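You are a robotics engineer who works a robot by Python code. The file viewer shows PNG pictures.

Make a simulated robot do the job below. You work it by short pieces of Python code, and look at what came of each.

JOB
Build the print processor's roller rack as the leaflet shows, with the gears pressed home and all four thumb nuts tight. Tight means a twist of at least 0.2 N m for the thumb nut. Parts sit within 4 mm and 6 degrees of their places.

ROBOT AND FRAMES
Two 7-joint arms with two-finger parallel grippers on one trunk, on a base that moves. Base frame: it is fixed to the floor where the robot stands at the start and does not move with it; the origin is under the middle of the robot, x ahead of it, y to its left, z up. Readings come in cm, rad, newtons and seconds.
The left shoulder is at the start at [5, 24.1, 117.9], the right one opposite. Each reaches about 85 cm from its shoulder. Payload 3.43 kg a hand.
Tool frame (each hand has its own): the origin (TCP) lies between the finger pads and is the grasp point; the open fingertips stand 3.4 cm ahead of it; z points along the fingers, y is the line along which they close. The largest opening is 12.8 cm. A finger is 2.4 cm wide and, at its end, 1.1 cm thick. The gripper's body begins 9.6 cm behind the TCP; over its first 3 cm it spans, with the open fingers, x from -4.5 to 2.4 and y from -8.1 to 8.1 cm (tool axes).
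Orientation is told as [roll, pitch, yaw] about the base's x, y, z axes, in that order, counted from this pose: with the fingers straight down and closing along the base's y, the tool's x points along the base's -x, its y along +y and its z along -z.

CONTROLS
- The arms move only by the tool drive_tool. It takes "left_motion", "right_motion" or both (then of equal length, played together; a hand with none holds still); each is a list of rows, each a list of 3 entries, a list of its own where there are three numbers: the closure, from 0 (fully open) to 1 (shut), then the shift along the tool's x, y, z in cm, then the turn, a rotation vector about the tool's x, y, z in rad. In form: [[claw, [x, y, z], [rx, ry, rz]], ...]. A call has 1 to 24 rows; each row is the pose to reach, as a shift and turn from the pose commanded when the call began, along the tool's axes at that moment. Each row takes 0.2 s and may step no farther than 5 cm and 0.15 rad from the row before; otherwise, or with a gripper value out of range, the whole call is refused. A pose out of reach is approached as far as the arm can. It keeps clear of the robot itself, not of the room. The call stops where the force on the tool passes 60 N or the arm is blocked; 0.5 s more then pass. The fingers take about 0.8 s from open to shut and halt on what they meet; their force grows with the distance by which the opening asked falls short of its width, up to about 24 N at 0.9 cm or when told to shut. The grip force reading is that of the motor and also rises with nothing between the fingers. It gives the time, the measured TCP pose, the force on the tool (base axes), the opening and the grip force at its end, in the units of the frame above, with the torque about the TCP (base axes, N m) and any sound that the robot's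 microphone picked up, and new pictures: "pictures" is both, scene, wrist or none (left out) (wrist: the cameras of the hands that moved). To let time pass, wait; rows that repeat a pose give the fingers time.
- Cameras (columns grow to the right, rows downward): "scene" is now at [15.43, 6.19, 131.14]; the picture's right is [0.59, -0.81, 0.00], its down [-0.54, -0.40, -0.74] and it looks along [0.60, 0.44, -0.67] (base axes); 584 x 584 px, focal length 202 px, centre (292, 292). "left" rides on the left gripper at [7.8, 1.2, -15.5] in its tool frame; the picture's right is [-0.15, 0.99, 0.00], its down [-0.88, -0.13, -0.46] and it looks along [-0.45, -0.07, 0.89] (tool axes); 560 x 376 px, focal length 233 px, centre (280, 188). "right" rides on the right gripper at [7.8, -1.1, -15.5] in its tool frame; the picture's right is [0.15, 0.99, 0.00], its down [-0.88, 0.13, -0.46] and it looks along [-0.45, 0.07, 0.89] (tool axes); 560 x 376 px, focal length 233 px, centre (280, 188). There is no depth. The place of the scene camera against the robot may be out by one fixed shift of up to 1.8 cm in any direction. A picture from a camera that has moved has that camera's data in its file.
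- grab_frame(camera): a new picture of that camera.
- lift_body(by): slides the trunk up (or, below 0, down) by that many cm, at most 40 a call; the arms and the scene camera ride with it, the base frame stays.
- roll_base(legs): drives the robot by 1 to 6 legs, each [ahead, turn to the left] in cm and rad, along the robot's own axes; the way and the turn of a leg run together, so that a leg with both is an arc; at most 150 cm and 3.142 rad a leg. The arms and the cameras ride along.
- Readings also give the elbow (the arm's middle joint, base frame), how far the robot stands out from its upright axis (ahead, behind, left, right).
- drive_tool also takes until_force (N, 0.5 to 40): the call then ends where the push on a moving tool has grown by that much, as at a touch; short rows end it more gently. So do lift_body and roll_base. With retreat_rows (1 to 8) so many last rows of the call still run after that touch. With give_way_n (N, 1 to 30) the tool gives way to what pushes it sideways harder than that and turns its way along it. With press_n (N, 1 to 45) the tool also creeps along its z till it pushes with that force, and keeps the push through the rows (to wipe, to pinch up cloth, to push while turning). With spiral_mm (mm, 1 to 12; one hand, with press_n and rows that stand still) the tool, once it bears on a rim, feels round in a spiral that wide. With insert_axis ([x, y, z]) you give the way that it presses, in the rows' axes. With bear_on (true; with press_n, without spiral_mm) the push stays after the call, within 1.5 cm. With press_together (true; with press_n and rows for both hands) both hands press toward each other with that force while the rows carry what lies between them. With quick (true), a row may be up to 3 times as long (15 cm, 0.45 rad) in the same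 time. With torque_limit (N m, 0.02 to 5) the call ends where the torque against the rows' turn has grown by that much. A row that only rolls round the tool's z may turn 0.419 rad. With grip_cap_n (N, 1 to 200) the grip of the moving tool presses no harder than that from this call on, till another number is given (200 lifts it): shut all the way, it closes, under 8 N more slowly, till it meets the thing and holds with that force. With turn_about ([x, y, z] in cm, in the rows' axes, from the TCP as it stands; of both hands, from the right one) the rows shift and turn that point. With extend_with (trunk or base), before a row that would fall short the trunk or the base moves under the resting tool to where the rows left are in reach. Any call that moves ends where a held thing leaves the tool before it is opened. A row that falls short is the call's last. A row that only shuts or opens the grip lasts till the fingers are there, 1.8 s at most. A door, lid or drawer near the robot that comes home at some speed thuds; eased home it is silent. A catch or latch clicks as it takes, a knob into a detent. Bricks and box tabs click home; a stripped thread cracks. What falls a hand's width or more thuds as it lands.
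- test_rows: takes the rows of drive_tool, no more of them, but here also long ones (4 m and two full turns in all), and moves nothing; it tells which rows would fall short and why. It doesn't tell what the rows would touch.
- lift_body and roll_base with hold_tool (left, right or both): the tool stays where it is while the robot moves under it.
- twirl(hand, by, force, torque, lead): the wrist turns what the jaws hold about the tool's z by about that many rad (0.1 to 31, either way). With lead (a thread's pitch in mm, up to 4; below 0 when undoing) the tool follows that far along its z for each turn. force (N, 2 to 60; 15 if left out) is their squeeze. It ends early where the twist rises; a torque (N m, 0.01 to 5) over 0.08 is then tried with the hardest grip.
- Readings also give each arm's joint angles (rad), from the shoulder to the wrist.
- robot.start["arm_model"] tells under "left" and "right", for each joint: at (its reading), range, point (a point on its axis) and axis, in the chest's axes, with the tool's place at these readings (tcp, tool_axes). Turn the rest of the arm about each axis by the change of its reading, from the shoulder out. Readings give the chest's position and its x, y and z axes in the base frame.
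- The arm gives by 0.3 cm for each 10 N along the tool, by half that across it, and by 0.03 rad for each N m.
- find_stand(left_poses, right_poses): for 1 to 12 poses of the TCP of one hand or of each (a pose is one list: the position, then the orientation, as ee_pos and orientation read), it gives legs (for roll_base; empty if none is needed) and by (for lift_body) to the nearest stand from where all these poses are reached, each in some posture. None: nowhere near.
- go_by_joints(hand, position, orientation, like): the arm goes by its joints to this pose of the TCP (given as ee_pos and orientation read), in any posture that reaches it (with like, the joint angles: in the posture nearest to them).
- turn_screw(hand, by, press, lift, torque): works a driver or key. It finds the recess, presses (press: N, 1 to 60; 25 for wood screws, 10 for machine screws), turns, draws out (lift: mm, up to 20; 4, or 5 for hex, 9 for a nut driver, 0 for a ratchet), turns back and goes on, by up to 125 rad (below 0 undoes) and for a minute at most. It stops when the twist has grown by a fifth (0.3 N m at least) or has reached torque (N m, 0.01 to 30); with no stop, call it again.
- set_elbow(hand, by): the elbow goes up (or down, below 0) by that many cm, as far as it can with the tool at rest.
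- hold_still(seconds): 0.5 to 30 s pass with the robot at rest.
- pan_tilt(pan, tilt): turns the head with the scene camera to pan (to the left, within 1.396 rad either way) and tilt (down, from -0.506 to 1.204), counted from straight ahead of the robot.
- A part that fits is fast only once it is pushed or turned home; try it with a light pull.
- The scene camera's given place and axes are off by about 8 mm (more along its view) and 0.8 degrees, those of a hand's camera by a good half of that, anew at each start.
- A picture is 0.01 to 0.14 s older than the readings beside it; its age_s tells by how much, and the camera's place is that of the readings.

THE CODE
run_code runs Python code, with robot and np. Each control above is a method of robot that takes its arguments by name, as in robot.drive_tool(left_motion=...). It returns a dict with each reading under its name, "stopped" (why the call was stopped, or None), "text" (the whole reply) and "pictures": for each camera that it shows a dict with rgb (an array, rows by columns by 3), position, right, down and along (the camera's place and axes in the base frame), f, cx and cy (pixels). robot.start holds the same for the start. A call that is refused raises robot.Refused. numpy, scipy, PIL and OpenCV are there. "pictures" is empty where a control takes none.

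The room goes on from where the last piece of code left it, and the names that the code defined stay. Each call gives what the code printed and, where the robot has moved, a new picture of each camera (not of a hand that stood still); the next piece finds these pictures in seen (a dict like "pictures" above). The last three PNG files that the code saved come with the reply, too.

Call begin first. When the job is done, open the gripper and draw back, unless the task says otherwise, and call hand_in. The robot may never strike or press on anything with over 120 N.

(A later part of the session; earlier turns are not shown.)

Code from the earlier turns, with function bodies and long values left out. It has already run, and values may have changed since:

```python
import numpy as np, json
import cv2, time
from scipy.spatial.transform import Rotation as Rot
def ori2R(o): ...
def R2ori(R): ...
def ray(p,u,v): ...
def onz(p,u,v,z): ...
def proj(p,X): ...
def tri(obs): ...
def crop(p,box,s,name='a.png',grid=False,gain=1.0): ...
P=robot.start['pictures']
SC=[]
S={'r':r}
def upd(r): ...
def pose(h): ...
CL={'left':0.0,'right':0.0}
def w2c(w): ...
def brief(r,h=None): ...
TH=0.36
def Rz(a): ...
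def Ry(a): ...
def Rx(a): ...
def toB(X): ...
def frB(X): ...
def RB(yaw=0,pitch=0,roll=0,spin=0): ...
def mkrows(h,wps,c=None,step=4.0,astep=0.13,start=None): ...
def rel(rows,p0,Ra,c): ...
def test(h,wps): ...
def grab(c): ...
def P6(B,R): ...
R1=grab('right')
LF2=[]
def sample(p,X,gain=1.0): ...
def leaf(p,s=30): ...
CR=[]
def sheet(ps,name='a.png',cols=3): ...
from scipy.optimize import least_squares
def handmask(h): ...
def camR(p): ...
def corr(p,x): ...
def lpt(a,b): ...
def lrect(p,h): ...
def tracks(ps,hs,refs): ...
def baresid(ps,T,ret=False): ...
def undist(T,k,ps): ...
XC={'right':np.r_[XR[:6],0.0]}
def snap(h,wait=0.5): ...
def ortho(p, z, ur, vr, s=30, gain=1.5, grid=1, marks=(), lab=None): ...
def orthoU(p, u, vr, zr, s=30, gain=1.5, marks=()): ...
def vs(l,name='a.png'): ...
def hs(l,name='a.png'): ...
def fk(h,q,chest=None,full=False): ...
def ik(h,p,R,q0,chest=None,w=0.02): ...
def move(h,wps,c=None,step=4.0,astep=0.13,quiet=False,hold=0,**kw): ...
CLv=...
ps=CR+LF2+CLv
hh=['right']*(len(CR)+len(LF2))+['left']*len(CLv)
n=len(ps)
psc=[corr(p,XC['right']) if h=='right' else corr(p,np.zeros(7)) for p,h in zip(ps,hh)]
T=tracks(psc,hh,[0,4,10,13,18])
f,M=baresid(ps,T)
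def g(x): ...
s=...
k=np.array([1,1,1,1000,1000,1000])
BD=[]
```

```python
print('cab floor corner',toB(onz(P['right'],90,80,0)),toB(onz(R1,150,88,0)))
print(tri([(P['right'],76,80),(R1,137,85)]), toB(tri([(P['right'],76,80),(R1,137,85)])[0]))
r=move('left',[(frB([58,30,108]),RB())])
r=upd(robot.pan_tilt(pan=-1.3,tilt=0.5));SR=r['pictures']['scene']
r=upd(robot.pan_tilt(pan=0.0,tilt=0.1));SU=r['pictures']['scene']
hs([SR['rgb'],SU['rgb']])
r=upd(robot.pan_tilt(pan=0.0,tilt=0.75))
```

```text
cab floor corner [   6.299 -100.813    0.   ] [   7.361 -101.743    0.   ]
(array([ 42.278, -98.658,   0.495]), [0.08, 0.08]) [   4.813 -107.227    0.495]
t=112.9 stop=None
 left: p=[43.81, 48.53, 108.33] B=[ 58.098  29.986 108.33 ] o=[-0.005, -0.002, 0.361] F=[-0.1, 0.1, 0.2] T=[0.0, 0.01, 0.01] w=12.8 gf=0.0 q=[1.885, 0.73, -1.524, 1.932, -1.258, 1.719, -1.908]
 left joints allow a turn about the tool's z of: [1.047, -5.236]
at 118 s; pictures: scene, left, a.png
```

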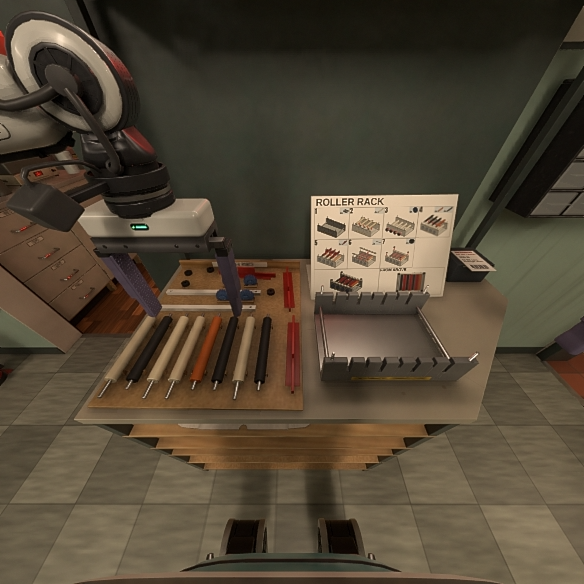

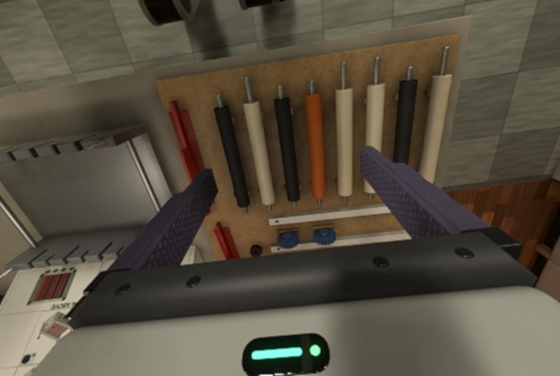

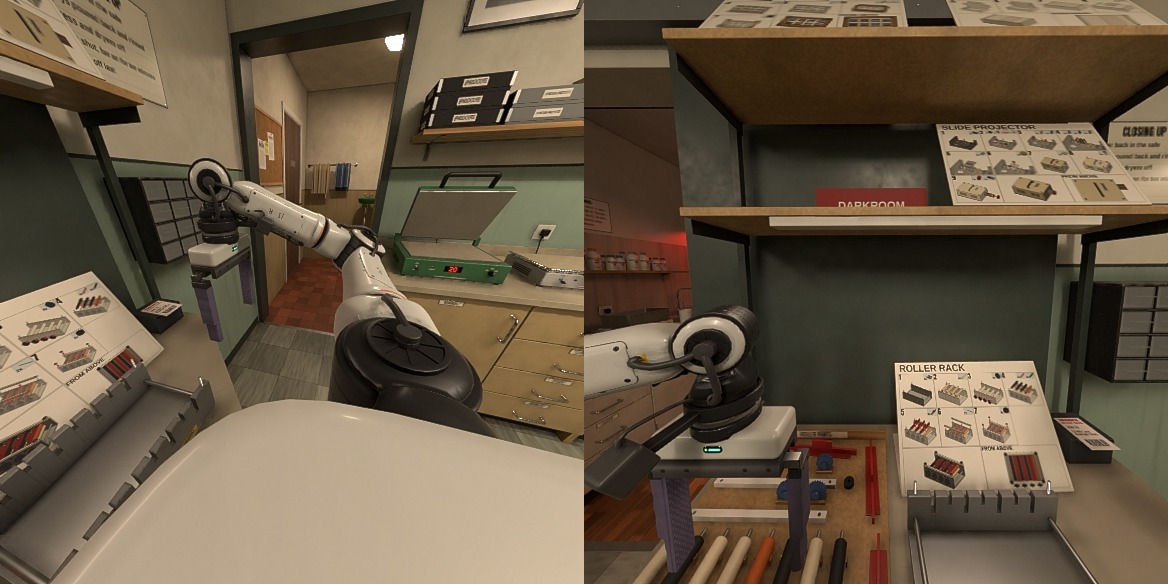

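```python
print('shelf corner',toB(tri([(SC[0],121,253),(SU,96,210)])[0]))
def baseB():
    x,y,h=S['r']['robot x, y, heading']; b=toB([x,y,0]); return np.array([b[0],b[1],h-TH])
def wrap(a): return (a+np.pi)%(2*np.pi)-np.pi
def gobase(u,v,hd=0,back=False):
    b=baseB();d=np.array([u,v])-b[:2];L=np.linalg.norm(d);a=np.arctan2(d[1],d[0])
    if back: a=wrap(a+np.pi);L=-L
    legs=[[0,float(wrap(a-b[2]))],[float(L),0],[0,float(wrap(hd-a))]]
    r=upd(robot.roll_base(legs=legs));print(legs,r['stopped'],baseB());return r
r=move('right',[(frB([50,-18,110]),RB())],quiet=True)
r=gobase(20,-5,0,back=True)
brief(r)
```

```text
shelf corner [ 77.11   51.489 151.465]
[[0, 1.6630498316198121], [-18.822846229605286, 0], [0, -1.665049831619812]] stopped in leg 2: the robot was blocked (the scanner: something stands in the base's way); the commanded pose is now the measured one [19.534  0.715  1.669]
t=129.6 stop=stopped in leg 2: the robot was blocked (the scanner: something stands in the base's way); the commanded pose is now the measured one
 left: p=[-14.0, 36.32, 108.16] B=[ -0.308  38.924 108.16 ] o=[-0.003, 0.0, 2.03] F=[-0.5, -0.6, 0.5] T=[0.04, -0.03, 0.03] w=12.8 gf=0.0 q=[1.874, 0.731, -1.534, 1.941, -1.271, 1.707, -1.908]
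 right: p=[32.47, 50.37, 109.92] B=[ 48.133  35.703 109.92 ] o=[0.0, 0.0, 2.029] F=[-0.4, -0.6, -0.1] T=[-0.04, -0.03, 0.01] w=12.81 gf=0.0 q=[1.625, 1.295, -1.108, 2.194, -1.239, 1.972, -2.173]
 stops so far: 1
 stopped in leg 2: the robot was blocked (the scanner: something stands in the base's way); the commanded pose is now the measured one
at 130 s; pictures: scene, right, left
```

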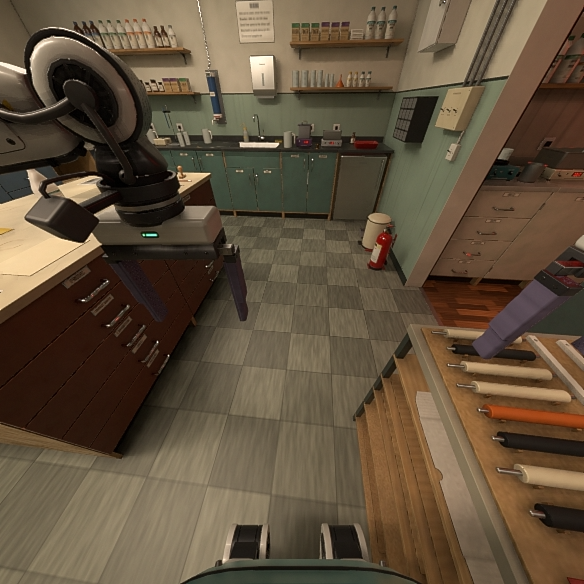

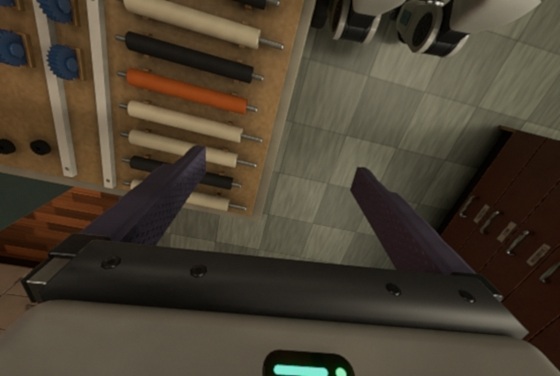

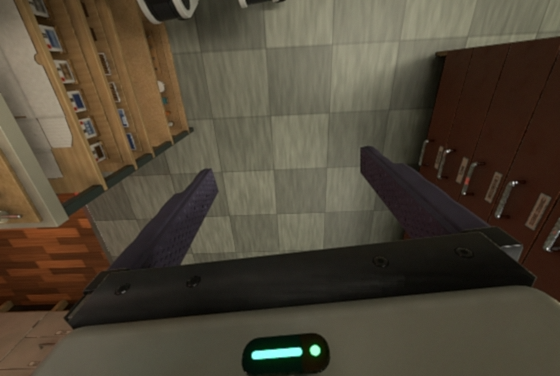

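```python
r=upd(robot.roll_base(legs=[[0,-0.5],[-6,0],[0,-1.169]]));print(r['stopped'],baseB())
brief(r)
```

```text
None [17.171 -4.455 -0.009]
t=135.0 stop=None
 left: p=[49.62, 30.24, 108.2] B=[ 57.092  10.822 108.2  ] o=[-0.004, 0.001, 0.354] F=[0.4, -0.8, 0.1] T=[-0.03, 0.0, 0.02] w=12.8 gf=0.1 q=[1.873, 0.731, -1.532, 1.941, -1.271, 1.709, -1.904]
 right: p=[58.77, -17.32, 109.79] B=[ 48.901 -36.913 109.79 ] o=[0.0, -0.001, 0.352] F=[-0.4, -0.1, -0.2] T=[0.01, -0.01, 0.01] w=12.81 gf=0.0 q=[1.623, 1.297, -1.108, 2.196, -1.241, 1.972, -2.175]
 stops so far: 1
at 135 s; pictures: scene, right, left
```

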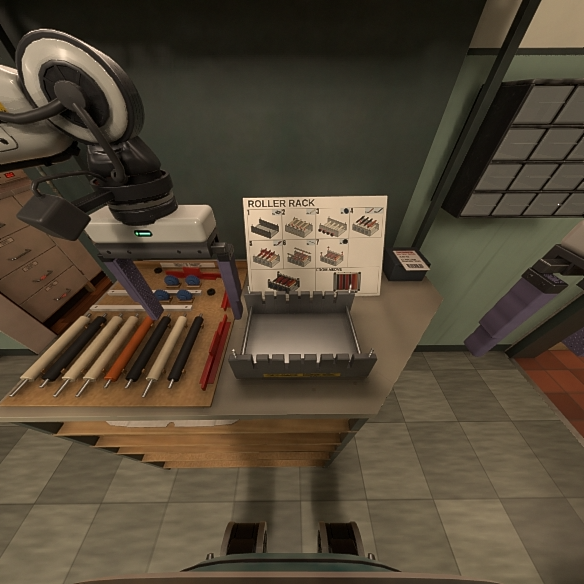

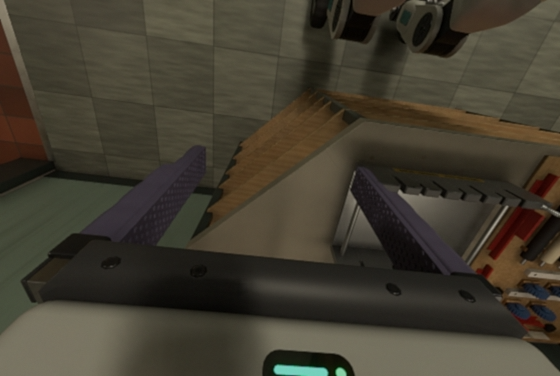

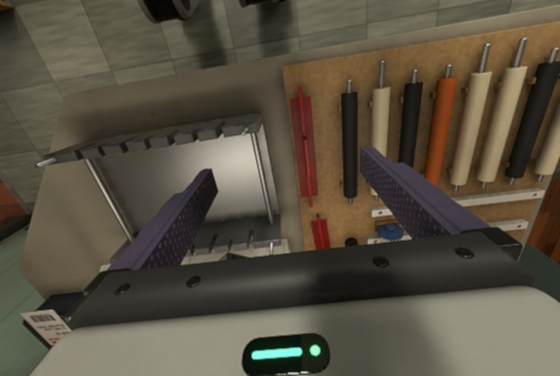

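```python
r=upd(robot.roll_base(legs=[[3,0]]));print(r['stopped'],baseB())
RL=[]
for B,pt,yw,sp in [([63,-7.3,103],0,0,0),([63,-7.3,93],0,0,0),([64,-4.5,93],-0.25,0,0),([64,-10,93],-0.25,0,0),([64,-7.3,103],0,0,0),([64,-7.3,103],0,0,-3.1416),([66,-7.3,93],0,0,-3.1416),([64,-4.5,93],0.0,0,-3.1416),([64,-7.3,104],0,0,-3.1416)]:
    wp=[(frB(B),RB(yaw=yw,pitch=pt,spin=sp))]
    if sp<-3 and abs(R2ori(pose('left')[1])[2]-TH)<1: wp=[(frB(B),RB(spin=-1.57))]+wp
    if 'every row' not in test('left',wp)['text']: break
    r=move('left',wp,quiet=True,step=3)
    if r['stopped']: print(r['text']);break
    RL.append(snap('left'))
brief(S['r'],'left')
sheet(RL)
```

```text
stopped in leg 1: the robot was blocked (the scanner: something stands in the base's way); the commanded pose is now the measured one [18.836 -4.857 -0.005]
every row is in reach
every row is in reach
every row is in reach
every row is in reach
every row is in reach
left hand would fall short: row 2 (row 2: joint 7 at its end (1 is at the shoulder); short by 0.1 cm and 1.937 rad; another posture of the arm reaches the last pose; with extend_with the robot looks for a place from which the rows are in reach)
t=146.2 stop=None
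 left: p=[62.56, 15.67, 102.97] B=[ 64.07   -7.373 102.97 ] o=[-0.003, 0.001, 0.359] F=[0.4, 0.1, -0.1] T=[-0.01, 0.03, 0.0] w=12.8 gf=0.0 q=[1.756, 0.136, -1.593, 1.442, -1.389, 1.595, -1.826]
 left_mean force: [0.06, 0.22, -0.1]
 right_mean force: [0.08, -0.07, -0.12]
 stops so far: 2
at 146 s; pictures: scene, right, left, a.png
```

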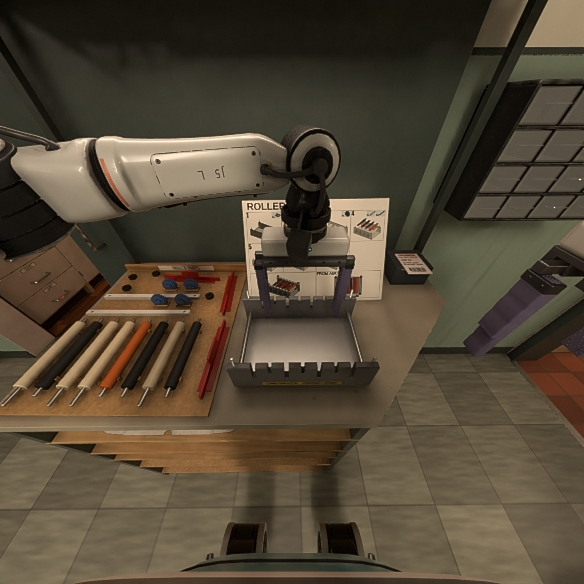

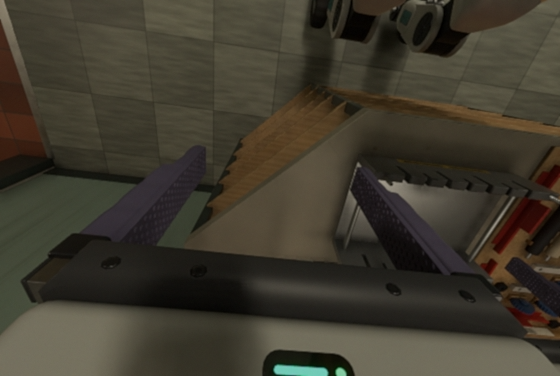

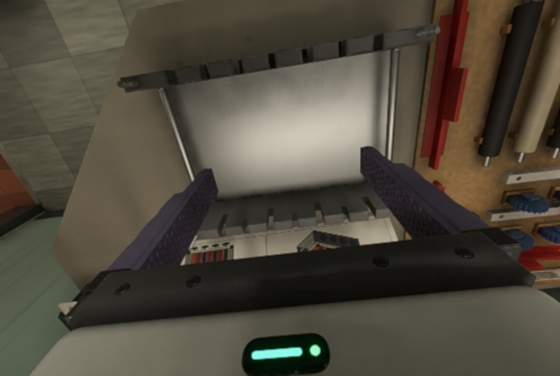

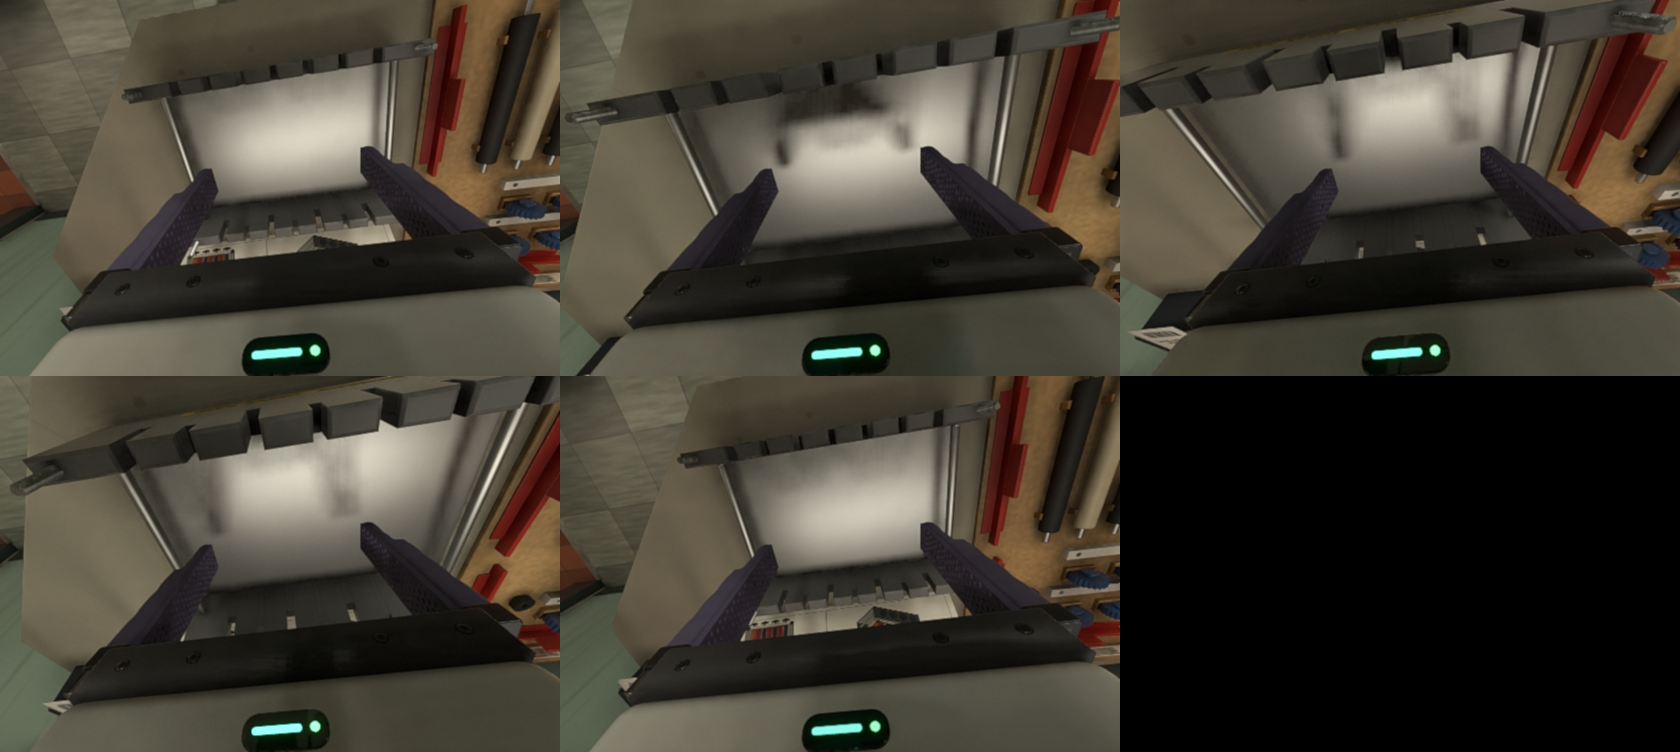

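```python
for B,pt,yw,sp in [([64,-7.3,103],0,0,-3.14),([66,-7.3,93],0,0,-3.14),([64,-4.5,93],0.0,0,-3.14),([64,-7.3,104],0,0,-3.14)]:
    r=move('left',[(frB(B),RB(yaw=yw,pitch=pt,spin=sp))],quiet=True,step=3)
    if r['stopped']: print(r['text']);break
    RL.append(snap('left'))
brief(S['r'],'left')
zt=93.8
vs([ortho(RL[i],zt,(53,57.5),(-23,9),45,2.5) for i in (0,1,2,3)],'a.png')
vs([ortho(RL[i],zt,(72,76.5),(-23,9),45,2.5) for i in (5,6,7,8)],'b.png')
crop(RL[2],(140,0,420,110),5,'c.png',gain=2.5)
```

```text
t=157.3 stop=None
 left: p=[62.35, 15.67, 103.79] B=[ 63.873  -7.299 103.79 ] o=[0.0, 0.001, -2.781] F=[-0.2, -0.7, -0.7] T=[-0.07, 0.04, -0.01] w=12.8 gf=0.1 q=[1.95, 0.113, -1.812, 1.438, -1.169, 1.44, 1.26]
 left_mean force: [0.31, 0.41, -0.4]
 right_mean force: [0.16, 0.0, 0.1]
 stops so far: 2
at 157 s; pictures: scene, left, a.png, b.png, c.png
```

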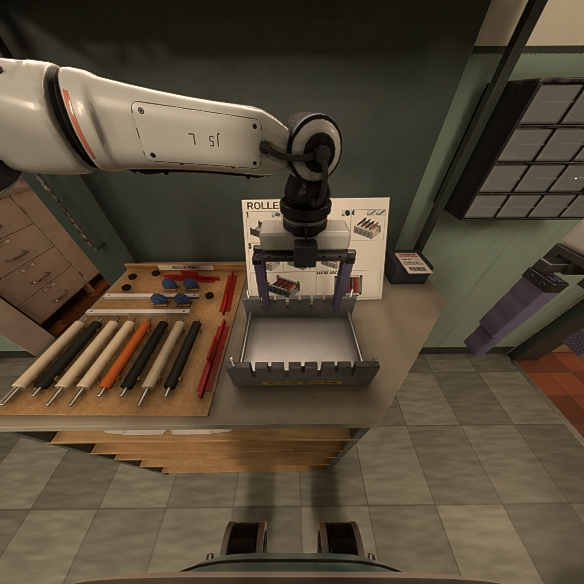

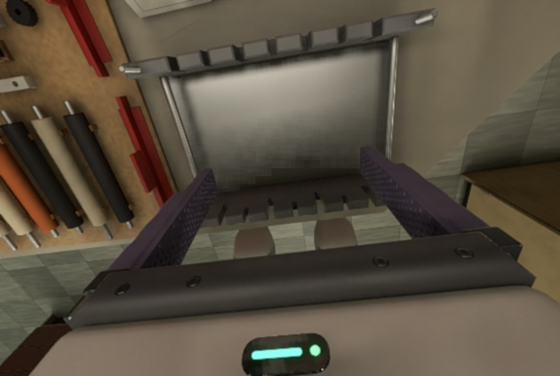

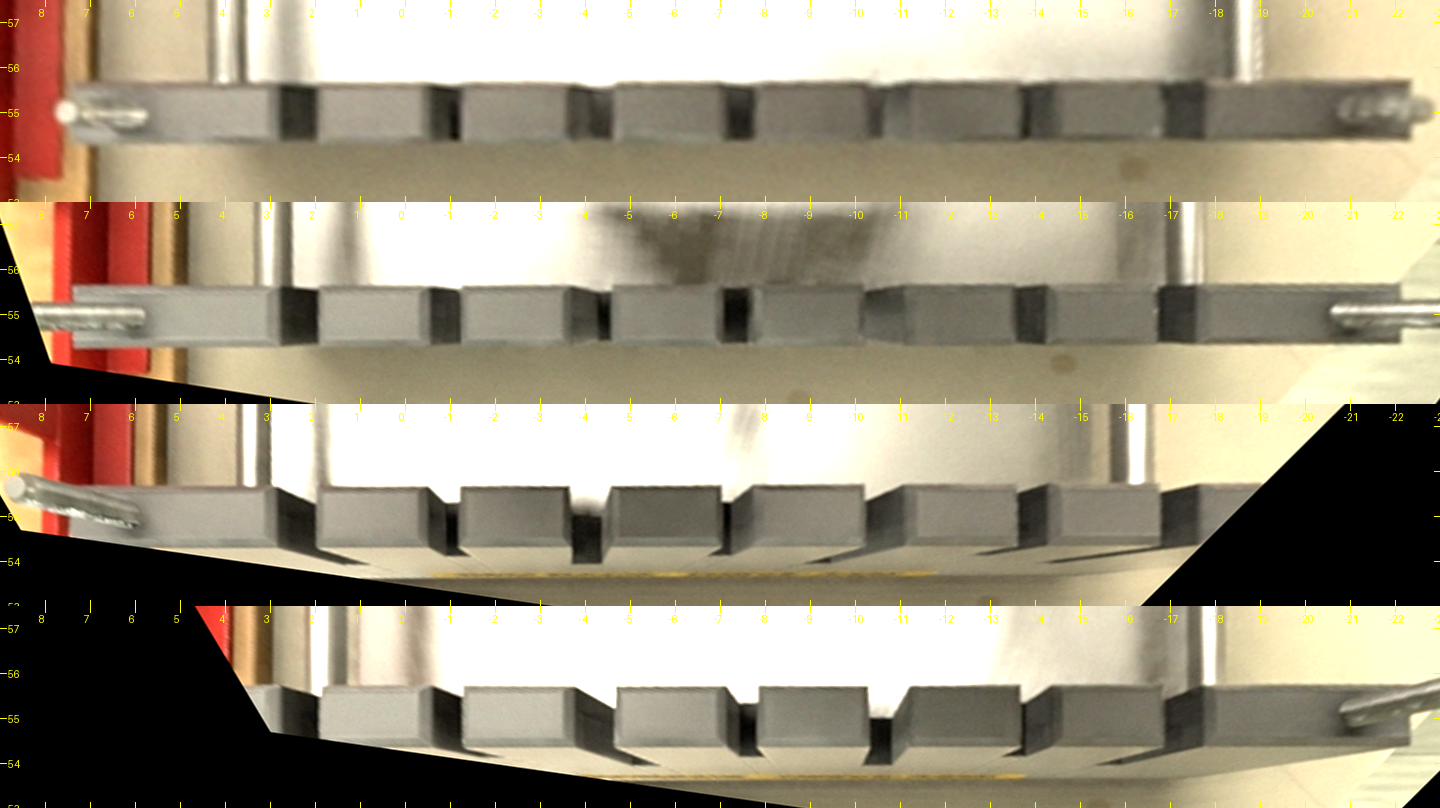

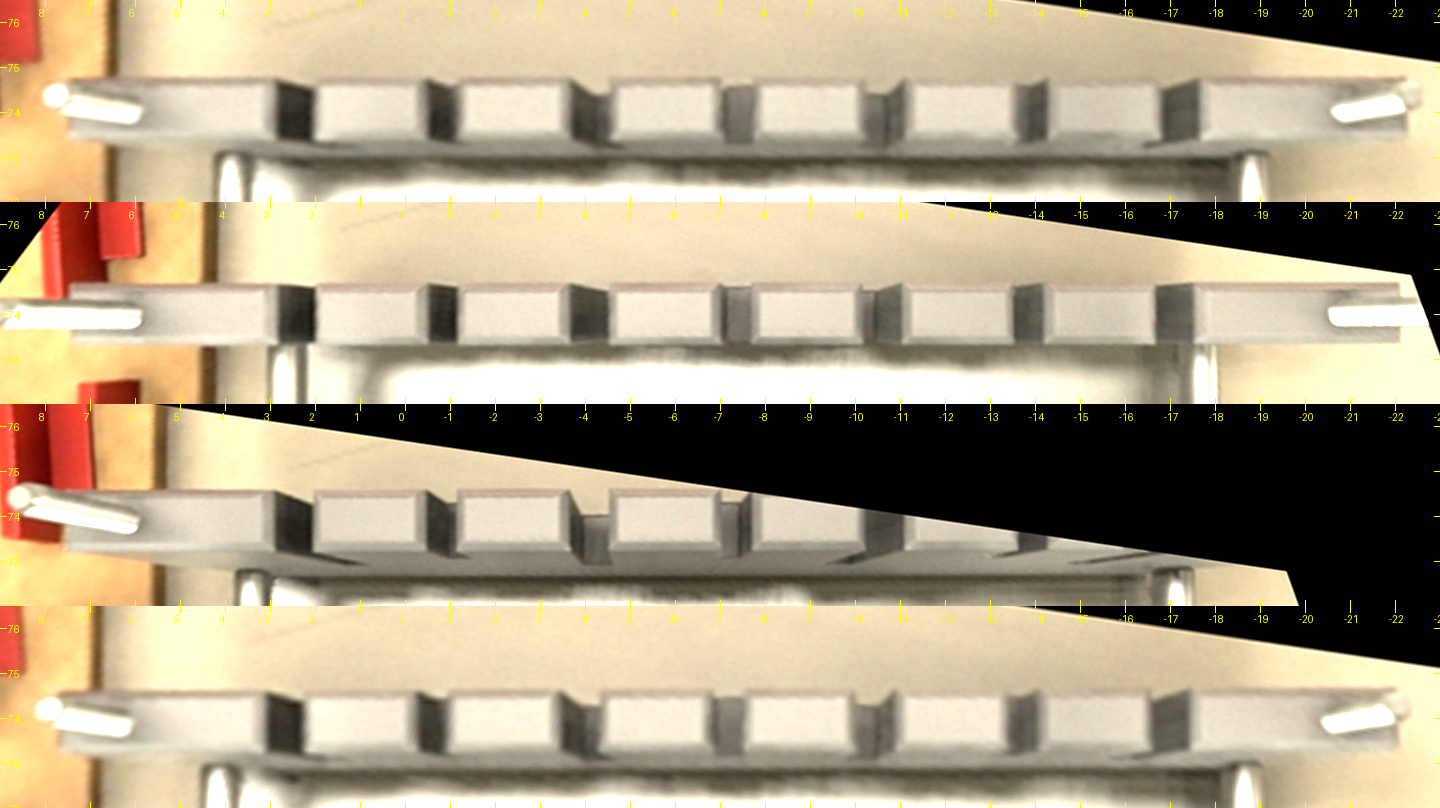

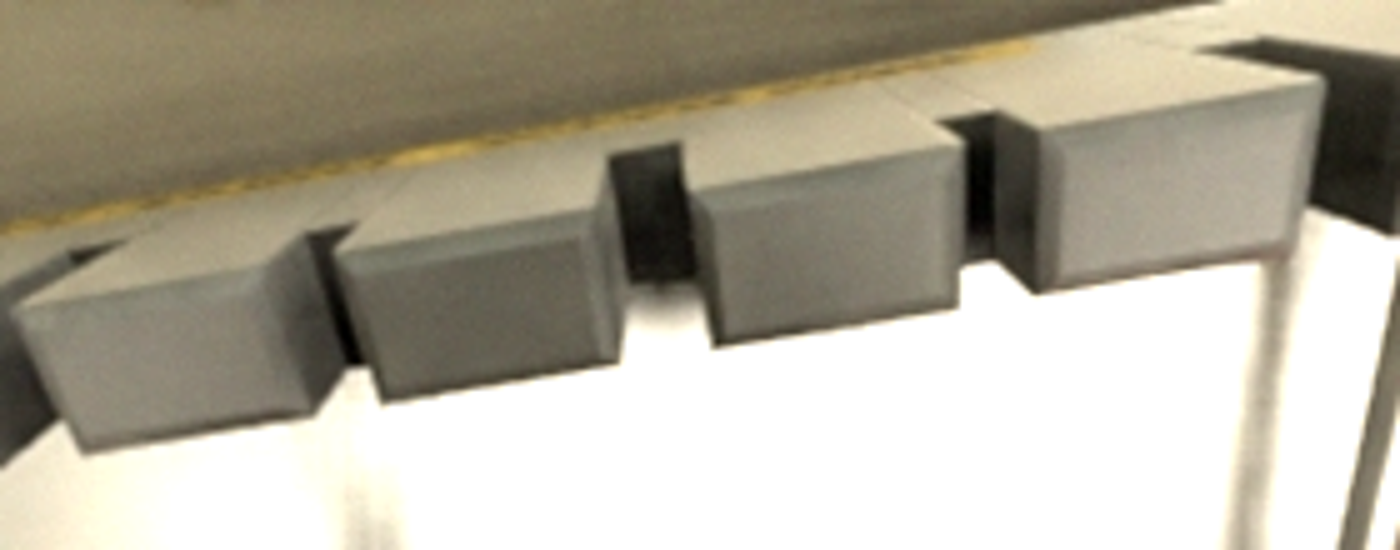

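```python
ref=snap('left');g0=cv2.cvtColor(ref['rgb'],cv2.COLOR_RGB2GRAY).astype(np.float32)
def shift(p,box=(120,5,440,100)):
    g=cv2.cvtColor(p['rgb'],cv2.COLOR_RGB2GRAY).astype(np.float32)
    x0,y0,x1,y1=box;W=np.eye(2,3,dtype=np.float32)
    cc,W=cv2.findTransformECC(g0[y0:y1,x0:x1],g[y0:y1,x0:x1],W,cv2.MOTION_TRANSLATION,(3,50,1e-5),None,3)
    return W[:,2]
print(toB(ref['tcp']),R2ori(ref['Rt']))
for d in ([3,0,0],[-3,0,0],[0,3,0],[0,-3,0],[0,0,-3],[0,0,3],[0.1,0,0],[0,.1,0]):
    upd(robot.drive_tool(left_motion=[[0,d,[0,0,0]],[0,d,[0,0,0]]]))
    upd(robot.drive_tool(left_motion=[[0,(-np.array(d)).tolist(),[0,0,0]]]*2))
    a=toB(pose('left')[0])
    p=snap('left');print(d,a,toB(p['tcp']),R2ori(p['Rt']),'img shift cm',shift(p)*0.11*0.85)
```

```text
[ 63.873  -7.299 103.78 ] [ 0.     0.001 -2.781]
[3, 0, 0] [ 64.058  -7.347 103.84 ] [ 64.03   -7.336 103.86 ] [ 0.     0.001 -2.781] img shift cm [-0.053  0.028]
[-3, 0, 0] [ 64.032  -7.359 103.82 ] [ 64.068  -7.351 103.82 ] [ 0.     0.001 -2.781] img shift cm [-0.059  0.035]
[0, 3, 0] [ 63.846  -7.342 104.11 ] [ 63.992  -7.269 103.99 ] [ 0.002  0.001 -2.788] img shift cm [-0.13   0.066]
[0, -3, 0] [ 63.935  -7.418 103.92 ] [ 63.954  -7.425 103.95 ] [ 0.002  0.001 -2.788] img shift cm [-0.166  0.091]
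[0, 0, -3] [ 64.007  -7.285 103.88 ] [ 64.033  -7.273 103.91 ] [ 0.002  0.001 -2.788] img shift cm [-0.081  0.096]
[0, 0, 3] [ 63.975  -7.113 103.89 ] [ 63.998  -7.111 103.89 ] [ 0.002 -0.001 -2.788] img shift cm [-0.063  0.06 ]
[0.1, 0, 0] [ 64.001  -7.272 103.96 ] [ 64.017  -7.257 103.98 ] [ 0.002  0.001 -2.788] img shift cm [-0.06   0.066]
[0, 0.1, 0] [ 63.973  -7.347 103.89 ] [ 63.976  -7.338 103.9  ] [ 0.002  0.001 -2.788] img shift cm [-0.099  0.085]
at 173 s; pictures: scene
```

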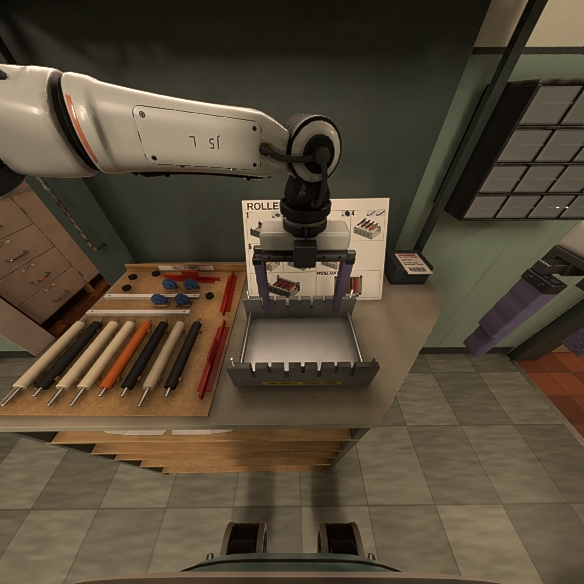

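```python
CMD={h:pose(h) for h in ('left','right')}
CMD['left']=(frB([64.0,-7.3,103.9]),RB(spin=-3.1416))
def sync(h=None):
    for k in ([h] if h else ['left','right']): CMD[k]=pose(k)
def mkrows(h,wps,step=4.0,astep=0.13):
    pp,Rp=CMD[h];rows=[]
    for p,R in wps:
        p=pp if p is None else np.array(p,float); R=Rp if R is None else R
        rv=Rot.from_matrix(Rp.T@R).as_rotvec()
        n=max(1,int(np.ceil(np.linalg.norm(p-pp)/step-1e-6)),int(np.ceil(np.linalg.norm(rv)/astep-1e-6)))
        for i in range(1,n+1): rows.append((pp+(p-pp)*i/n,Rp@Rot.from_rotvec(rv*i/n).as_matrix()))
        pp,Rp=p,R
    return rows
def FB(h,r=None):
    r=r or S['r']; return toB(r.get(h+'_mean force',r[h+'_wrist_force']))
def brief(r,h=None):
    s=f"t={r['time_s']} stop={r['stopped']}"
    for k in (['left','right'] if h is None else [h]):
        o=np.array(r[k+'_orientation'])-[0,0,TH]
        s+=f"\n {k}: B={toB(r[k+'_ee_pos'])} cmd={toB(CMD[k][0])} o={o} F={FB(k,r).round(1)} T={toB(r[k+'_torque']).round(2)} w={r[k+'_gripper_width']} gf={r[k+'_gripper_force']} q7={r[k+'_joint angles'][6]}"
    for k in r:
        if k not in robot.start and k not in('pictures','stops so far') and 'mean force' not in k and 'joints allow' not in k and k!=r['stopped']: s+=f"\n {k}: {r[k]}"
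    print(s)
def move(h,wps,c=None,w=None,step=4.0,astep=0.13,quiet=False,hold=0,filt=0.3,**kw):
    if w is not None: c=w2c(w)
    if c is not None: CL[h]=c
    rows=mkrows(h,wps,step,astep)
    rows+= [rows[-1]]*hold
    for i in range(0,len(rows),22):
        ch=rows[i:i+22]
        r=upd(robot.drive_tool(**{h+'_motion':rel(ch,*CMD[h],CL[h])},**kw))
        if any('out of reach' in k for k in r):
            sync(h);brief(r,h); raise RuntimeError('out of reach')
        if r['stopped'] or 'press_n' in kw or 'give_way_n' in kw: sync(h);break
        CMD[h]=ch[-1]
        if filt and np.linalg.norm(FB(h))<2.5:
            pm,Rm=pose(h);pc,Rc=CMD[h]
            if np.linalg.norm(pm-pc)>0.6: print('!! off by',pm-pc);sync(h)
            else: CMD[h]=(pc+filt*(pm-pc),Rc@Rot.from_rotvec(filt*Rot.from_matrix(Rc.T@Rm).as_rotvec()).as_matrix())
    if not quiet: brief(r,h)
    return r
def go(h,B,R=None,**kw): return move(h,[(frB(B),R)],**kw)
def grip(h,w=None,c=None,n=3,**kw): return move(h,[(None,None)],w=w,c=c,hold=n-1,filt=0,**kw)
def test(h,wps):
    p0,Ra=CMD[h]
    rows=[(p0 if p is None else np.array(p,float),Ra if R is None else R) for p,R in wps]
    t=robot.test_rows(**{h+'_motion':rel(rows,p0,Ra,CL[h])})
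    if 'every row' not in t['text']: print(t['text'])
    return 'every row' in t['text']
def snap(h,wait=0.5,usecmd=True):
    if wait: upd(robot.hold_still(seconds=wait))
    p=dict(robot.grab_frame(camera=h)['pictures'][h])
    if h in XC:
        p=corr(p,XC[h]);p['tcp'],p['Rt']=pose(h)
        if usecmd and np.linalg.norm(FB(h))<2.5 and np.linalg.norm(CMD[h][0]-p['tcp'])<0.4:
            d=(CMD[h][0]-p['tcp'])*0.9;p['position']=p['position']+d;p['tcp']=p['tcp']+d
    p['hand']=h
    return p
RS=RB(spin=-np.pi)
go('left',[64,25.4,103],RS,w=3.8)
A=[snap('left')]
go('left',[62.5,25.4,96],RS)
A.append(snap('left'))
hs([ortho(p,87.5,(49,75),(18,33),35,1.6) for p in A])
```

```text
t=174.8 stop=None
 left: B=[ 64.013  25.462 102.84 ] cmd=[ 64.004  25.419 102.952] o=[ 0.004  0.003 -3.149] F=[ 0.4 -0.8  0.9] T=[ 0.01 -0.04  0.02] w=3.77 gf=0.0 q7=0.738
t=176.0 stop=None
 left: B=[62.744 25.555 95.96 ] cmd=[62.573 25.446 95.988] o=[-0.001  0.001 -3.147] F=[ 0.4  0.5 -0.4] T=[-0.03  0.   -0.01] w=3.77 gf=0.0 q7=0.789
at 177 s; pictures: scene, left, a.png
```

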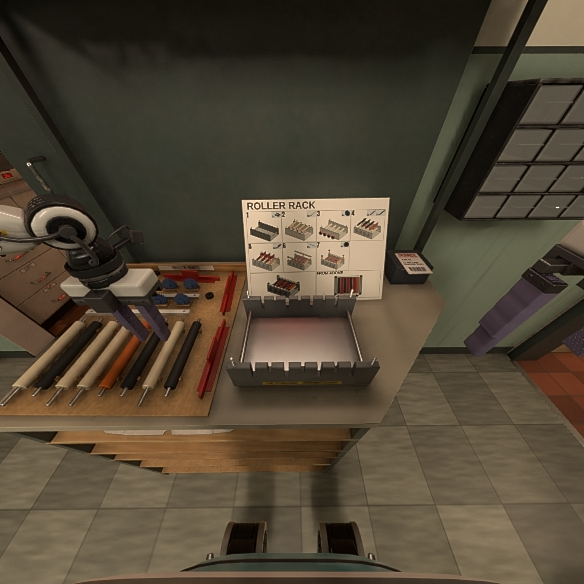

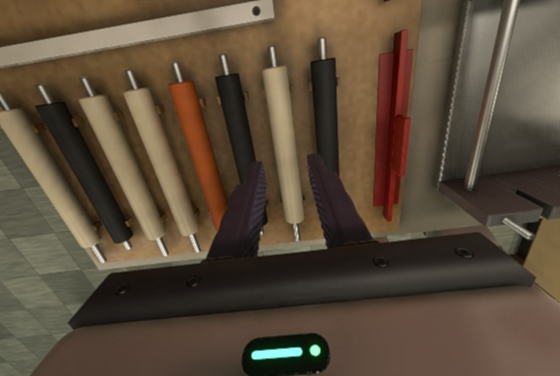

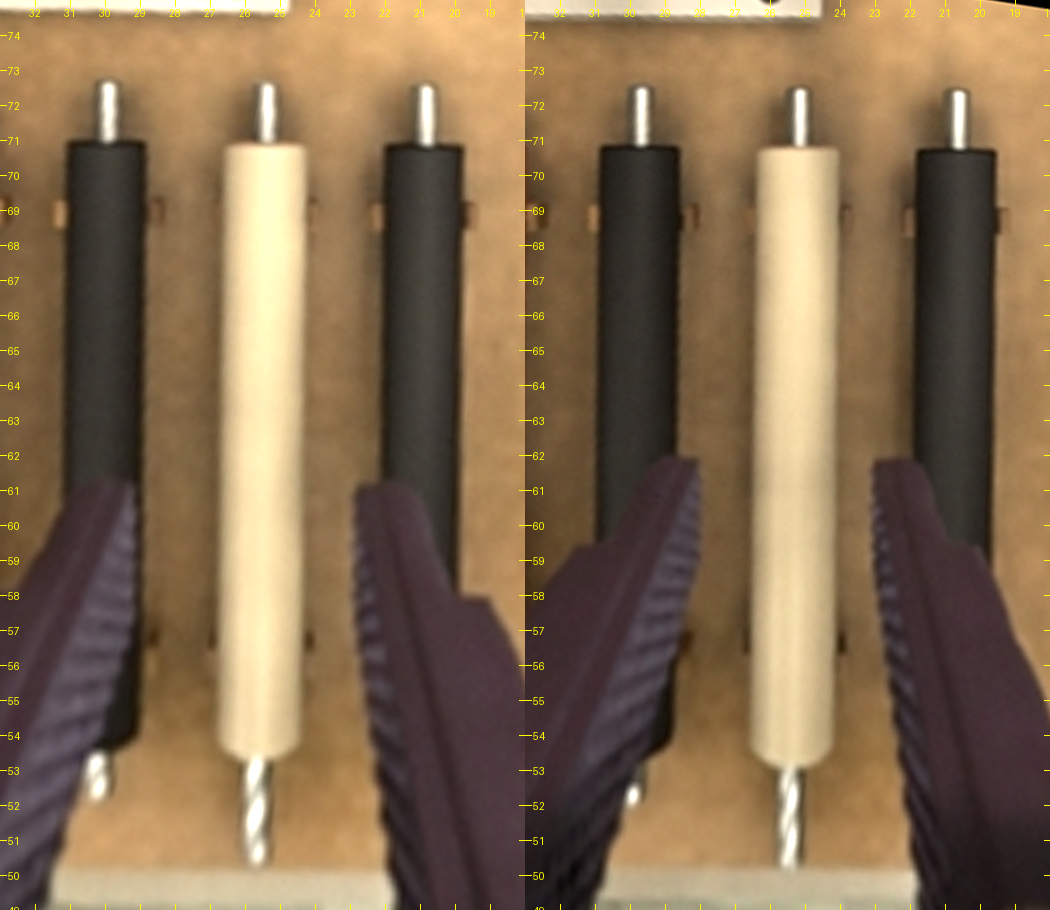

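```python
def snap(h,wait=0.5,k=0.45):
    if wait: upd(robot.hold_still(seconds=wait))
    p=dict(robot.grab_frame(camera=h)['pictures'][h])
    if h in XC:
        p=corr(p,XC[h]);p['tcp'],p['Rt']=pose(h)
        if k and np.linalg.norm(FB(h))<2.5 and np.linalg.norm(CMD[h][0]-p['tcp'])<0.4:
            d=(CMD[h][0]-p['tcp'])*k;p['position']=p['position']+d;p['tcp']=p['tcp']+d
    p['hand']=h
    return p
Rg=RB(yaw=-0.013,spin=-np.pi)
go('left',[62.35,25.45,93],Rg,quiet=True)
r=go('left',[62.35,25.45,89.9],Rg,until_force=5,step=1)
G0=snap('left')
r=grip('left',c=1.0,n=2)
G1=snap('left')
sheet([G0,G1],cols=2)
```

```text
t=178.9 stop=None
 left: B=[62.412 25.381 90.06 ] cmd=[62.369 25.429 89.948] o=[ 0.001  0.001 -3.158] F=[-0.1 -0.2  0.5] T=[0.02 0.   0.05] w=3.77 gf=0.0 q7=0.803
t=180.4 stop=None
 left: B=[62.406 25.394 90.07 ] cmd=[62.369 25.429 89.948] o=[ 0.001  0.001 -3.158] F=[ 0.  -0.1  0.1] T=[-0.01 -0.04 -0.02] w=2.33 gf=24.2 q7=0.803
at 181 s; pictures: scene, left, a.png
```

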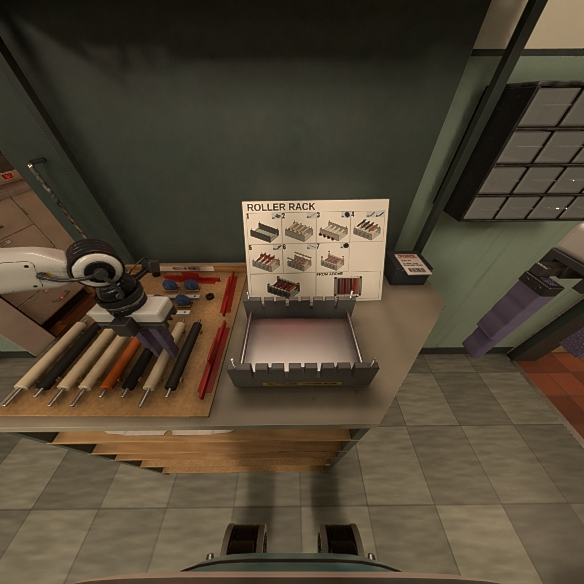

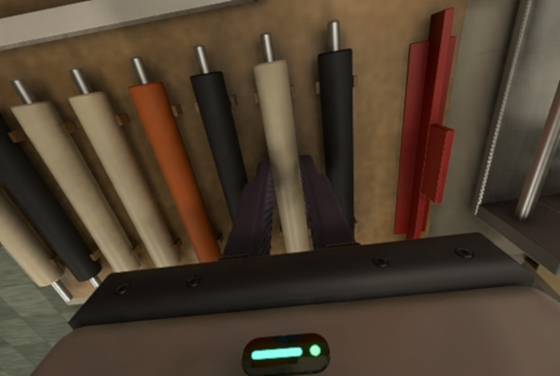

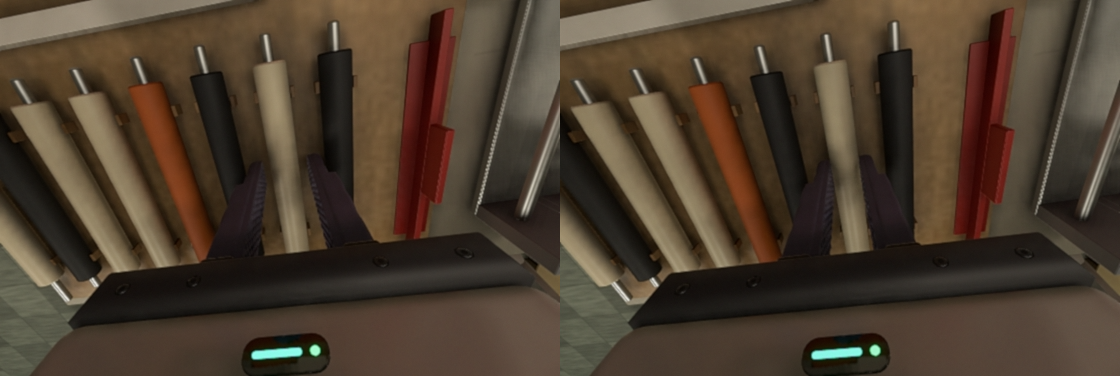

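```python
RC=np.array([64.5,-7.35]);RYAW=0.003;ZT=93.65
def rk(a,b,z): return np.array([RC[0]+a*np.cos(RYAW)-b*np.sin(RYAW),RC[1]+a*np.sin(RYAW)+b*np.cos(RYAW),z])
go('left',[62.35,25.45,93],step=1.5,quiet=True)
go('left',[62.35,25.45,104])
Rr=RB(yaw=RYAW,spin=-np.pi)
go('left',rk(0,9.9,104),Rr,quiet=True)
go('left',rk(0,9.9,97.3),Rr,step=2)
H=snap('left');Sn=snap('scene',0)
zr=toB(H['tcp'])[2]-2.5
hs([ortho(H,z,(52,78),(-2,7),35,1.6,marks=[rk(9.5,9.9,0)[:2],rk(-9.5,9.9,0)[:2],rk(8.5,9.9,0)[:2]]) for z in (zr,ZT)])
crop(Sn,(210,260,340,400),7,'b.png',gain=1.3)
```

```text
t=183.0 stop=None
 left: B=[ 62.541  25.354 103.91 ] cmd=[ 62.407  25.421 103.973] o=[ 0.001  0.001 -3.158] F=[-0.2 -0.2 -1.9] T=[-0.04  0.01  0.  ] w=2.33 gf=23.7 q7=0.763
t=186.0 stop=None
 left: B=[64.646  2.476 97.25 ] cmd=[64.523  2.528 97.285] o=[ 0.005 -0.005 -3.138] F=[ 1.5  0.3 -0.7] T=[-0.03  0.03  0.01] w=2.34 gf=23.5 q7=1.206
at 186 s; pictures: scene, left, a.png, b.png
```

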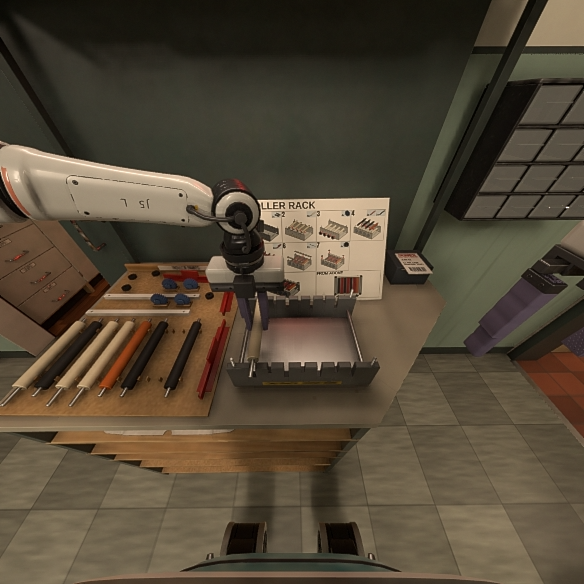

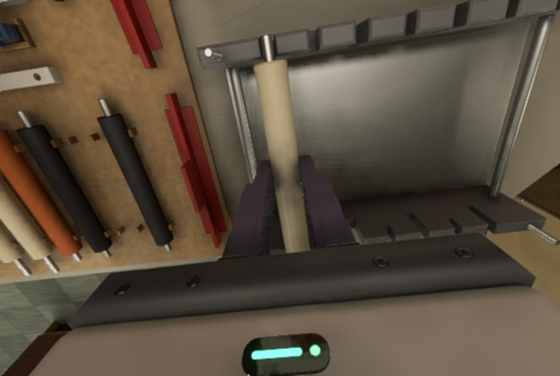

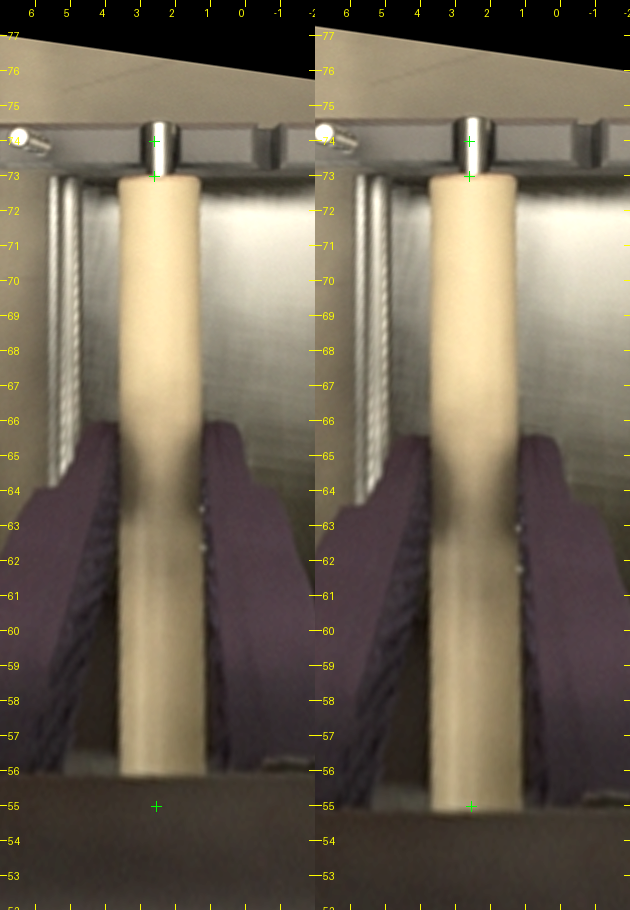

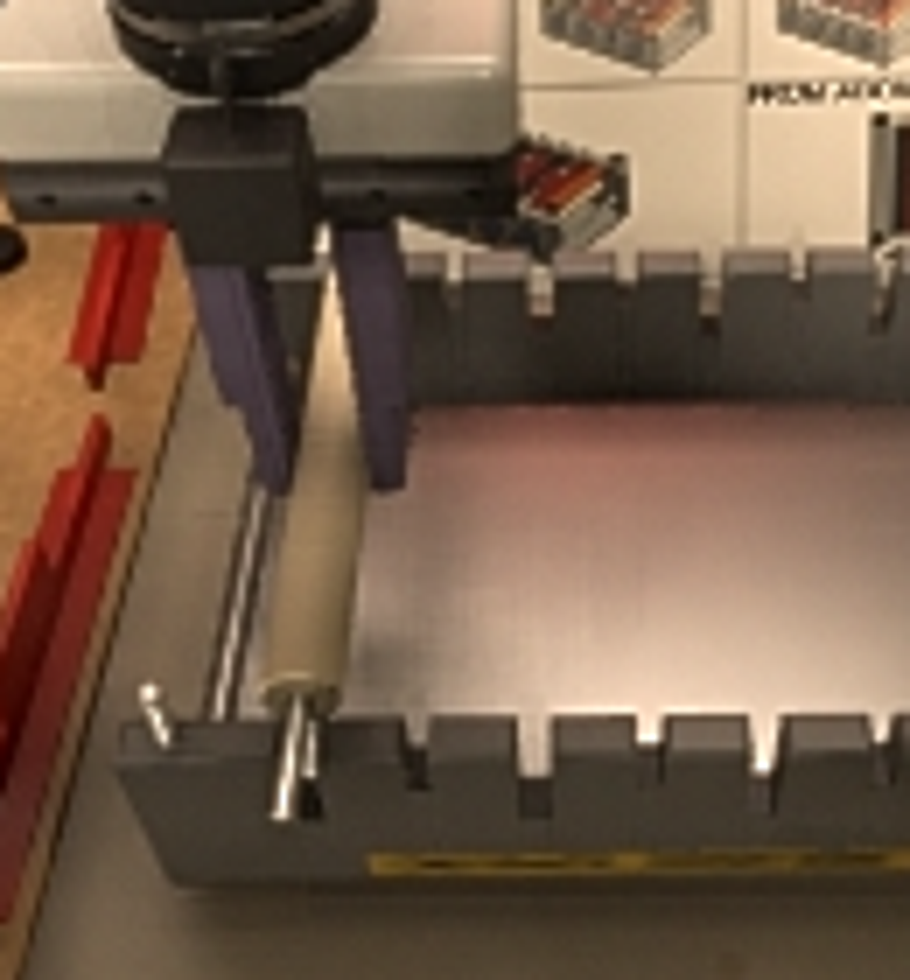

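```python
r=go('left',rk(0,9.93,92.6),Rr,step=0.5,until_force=4)
H=snap('left');print(FB('left'),toB(S['r']['left_torque']))
Sn=snap('scene',0);crop(Sn,(210,260,340,400),7,'b.png',gain=1.3)
```

```text
t=188.9 stop=stopped in row 10 (left hand): the force on the tool changed by as much as was asked; the commanded pose now lies on the row's line, as far along as the tool got
 left: B=[64.588  2.604 93.85 ] cmd=[64.588  2.604 93.85 ] o=[-0.003  0.003 -3.139] F=[ 2.9  0.6 -1.6] T=[-0.   -0.12 -0.03] w=2.33 gf=24.3 q7=1.225
 stopped in row 10 (left hand): the force on the tool changed by as much as was asked; the commanded pose now lies on the row's line, as far along as the tool got
[ 2.396  0.092 -1.13 ] [ 0.005 -0.044 -0.06 ]
at 189 s; pictures: scene, left, b.png
```

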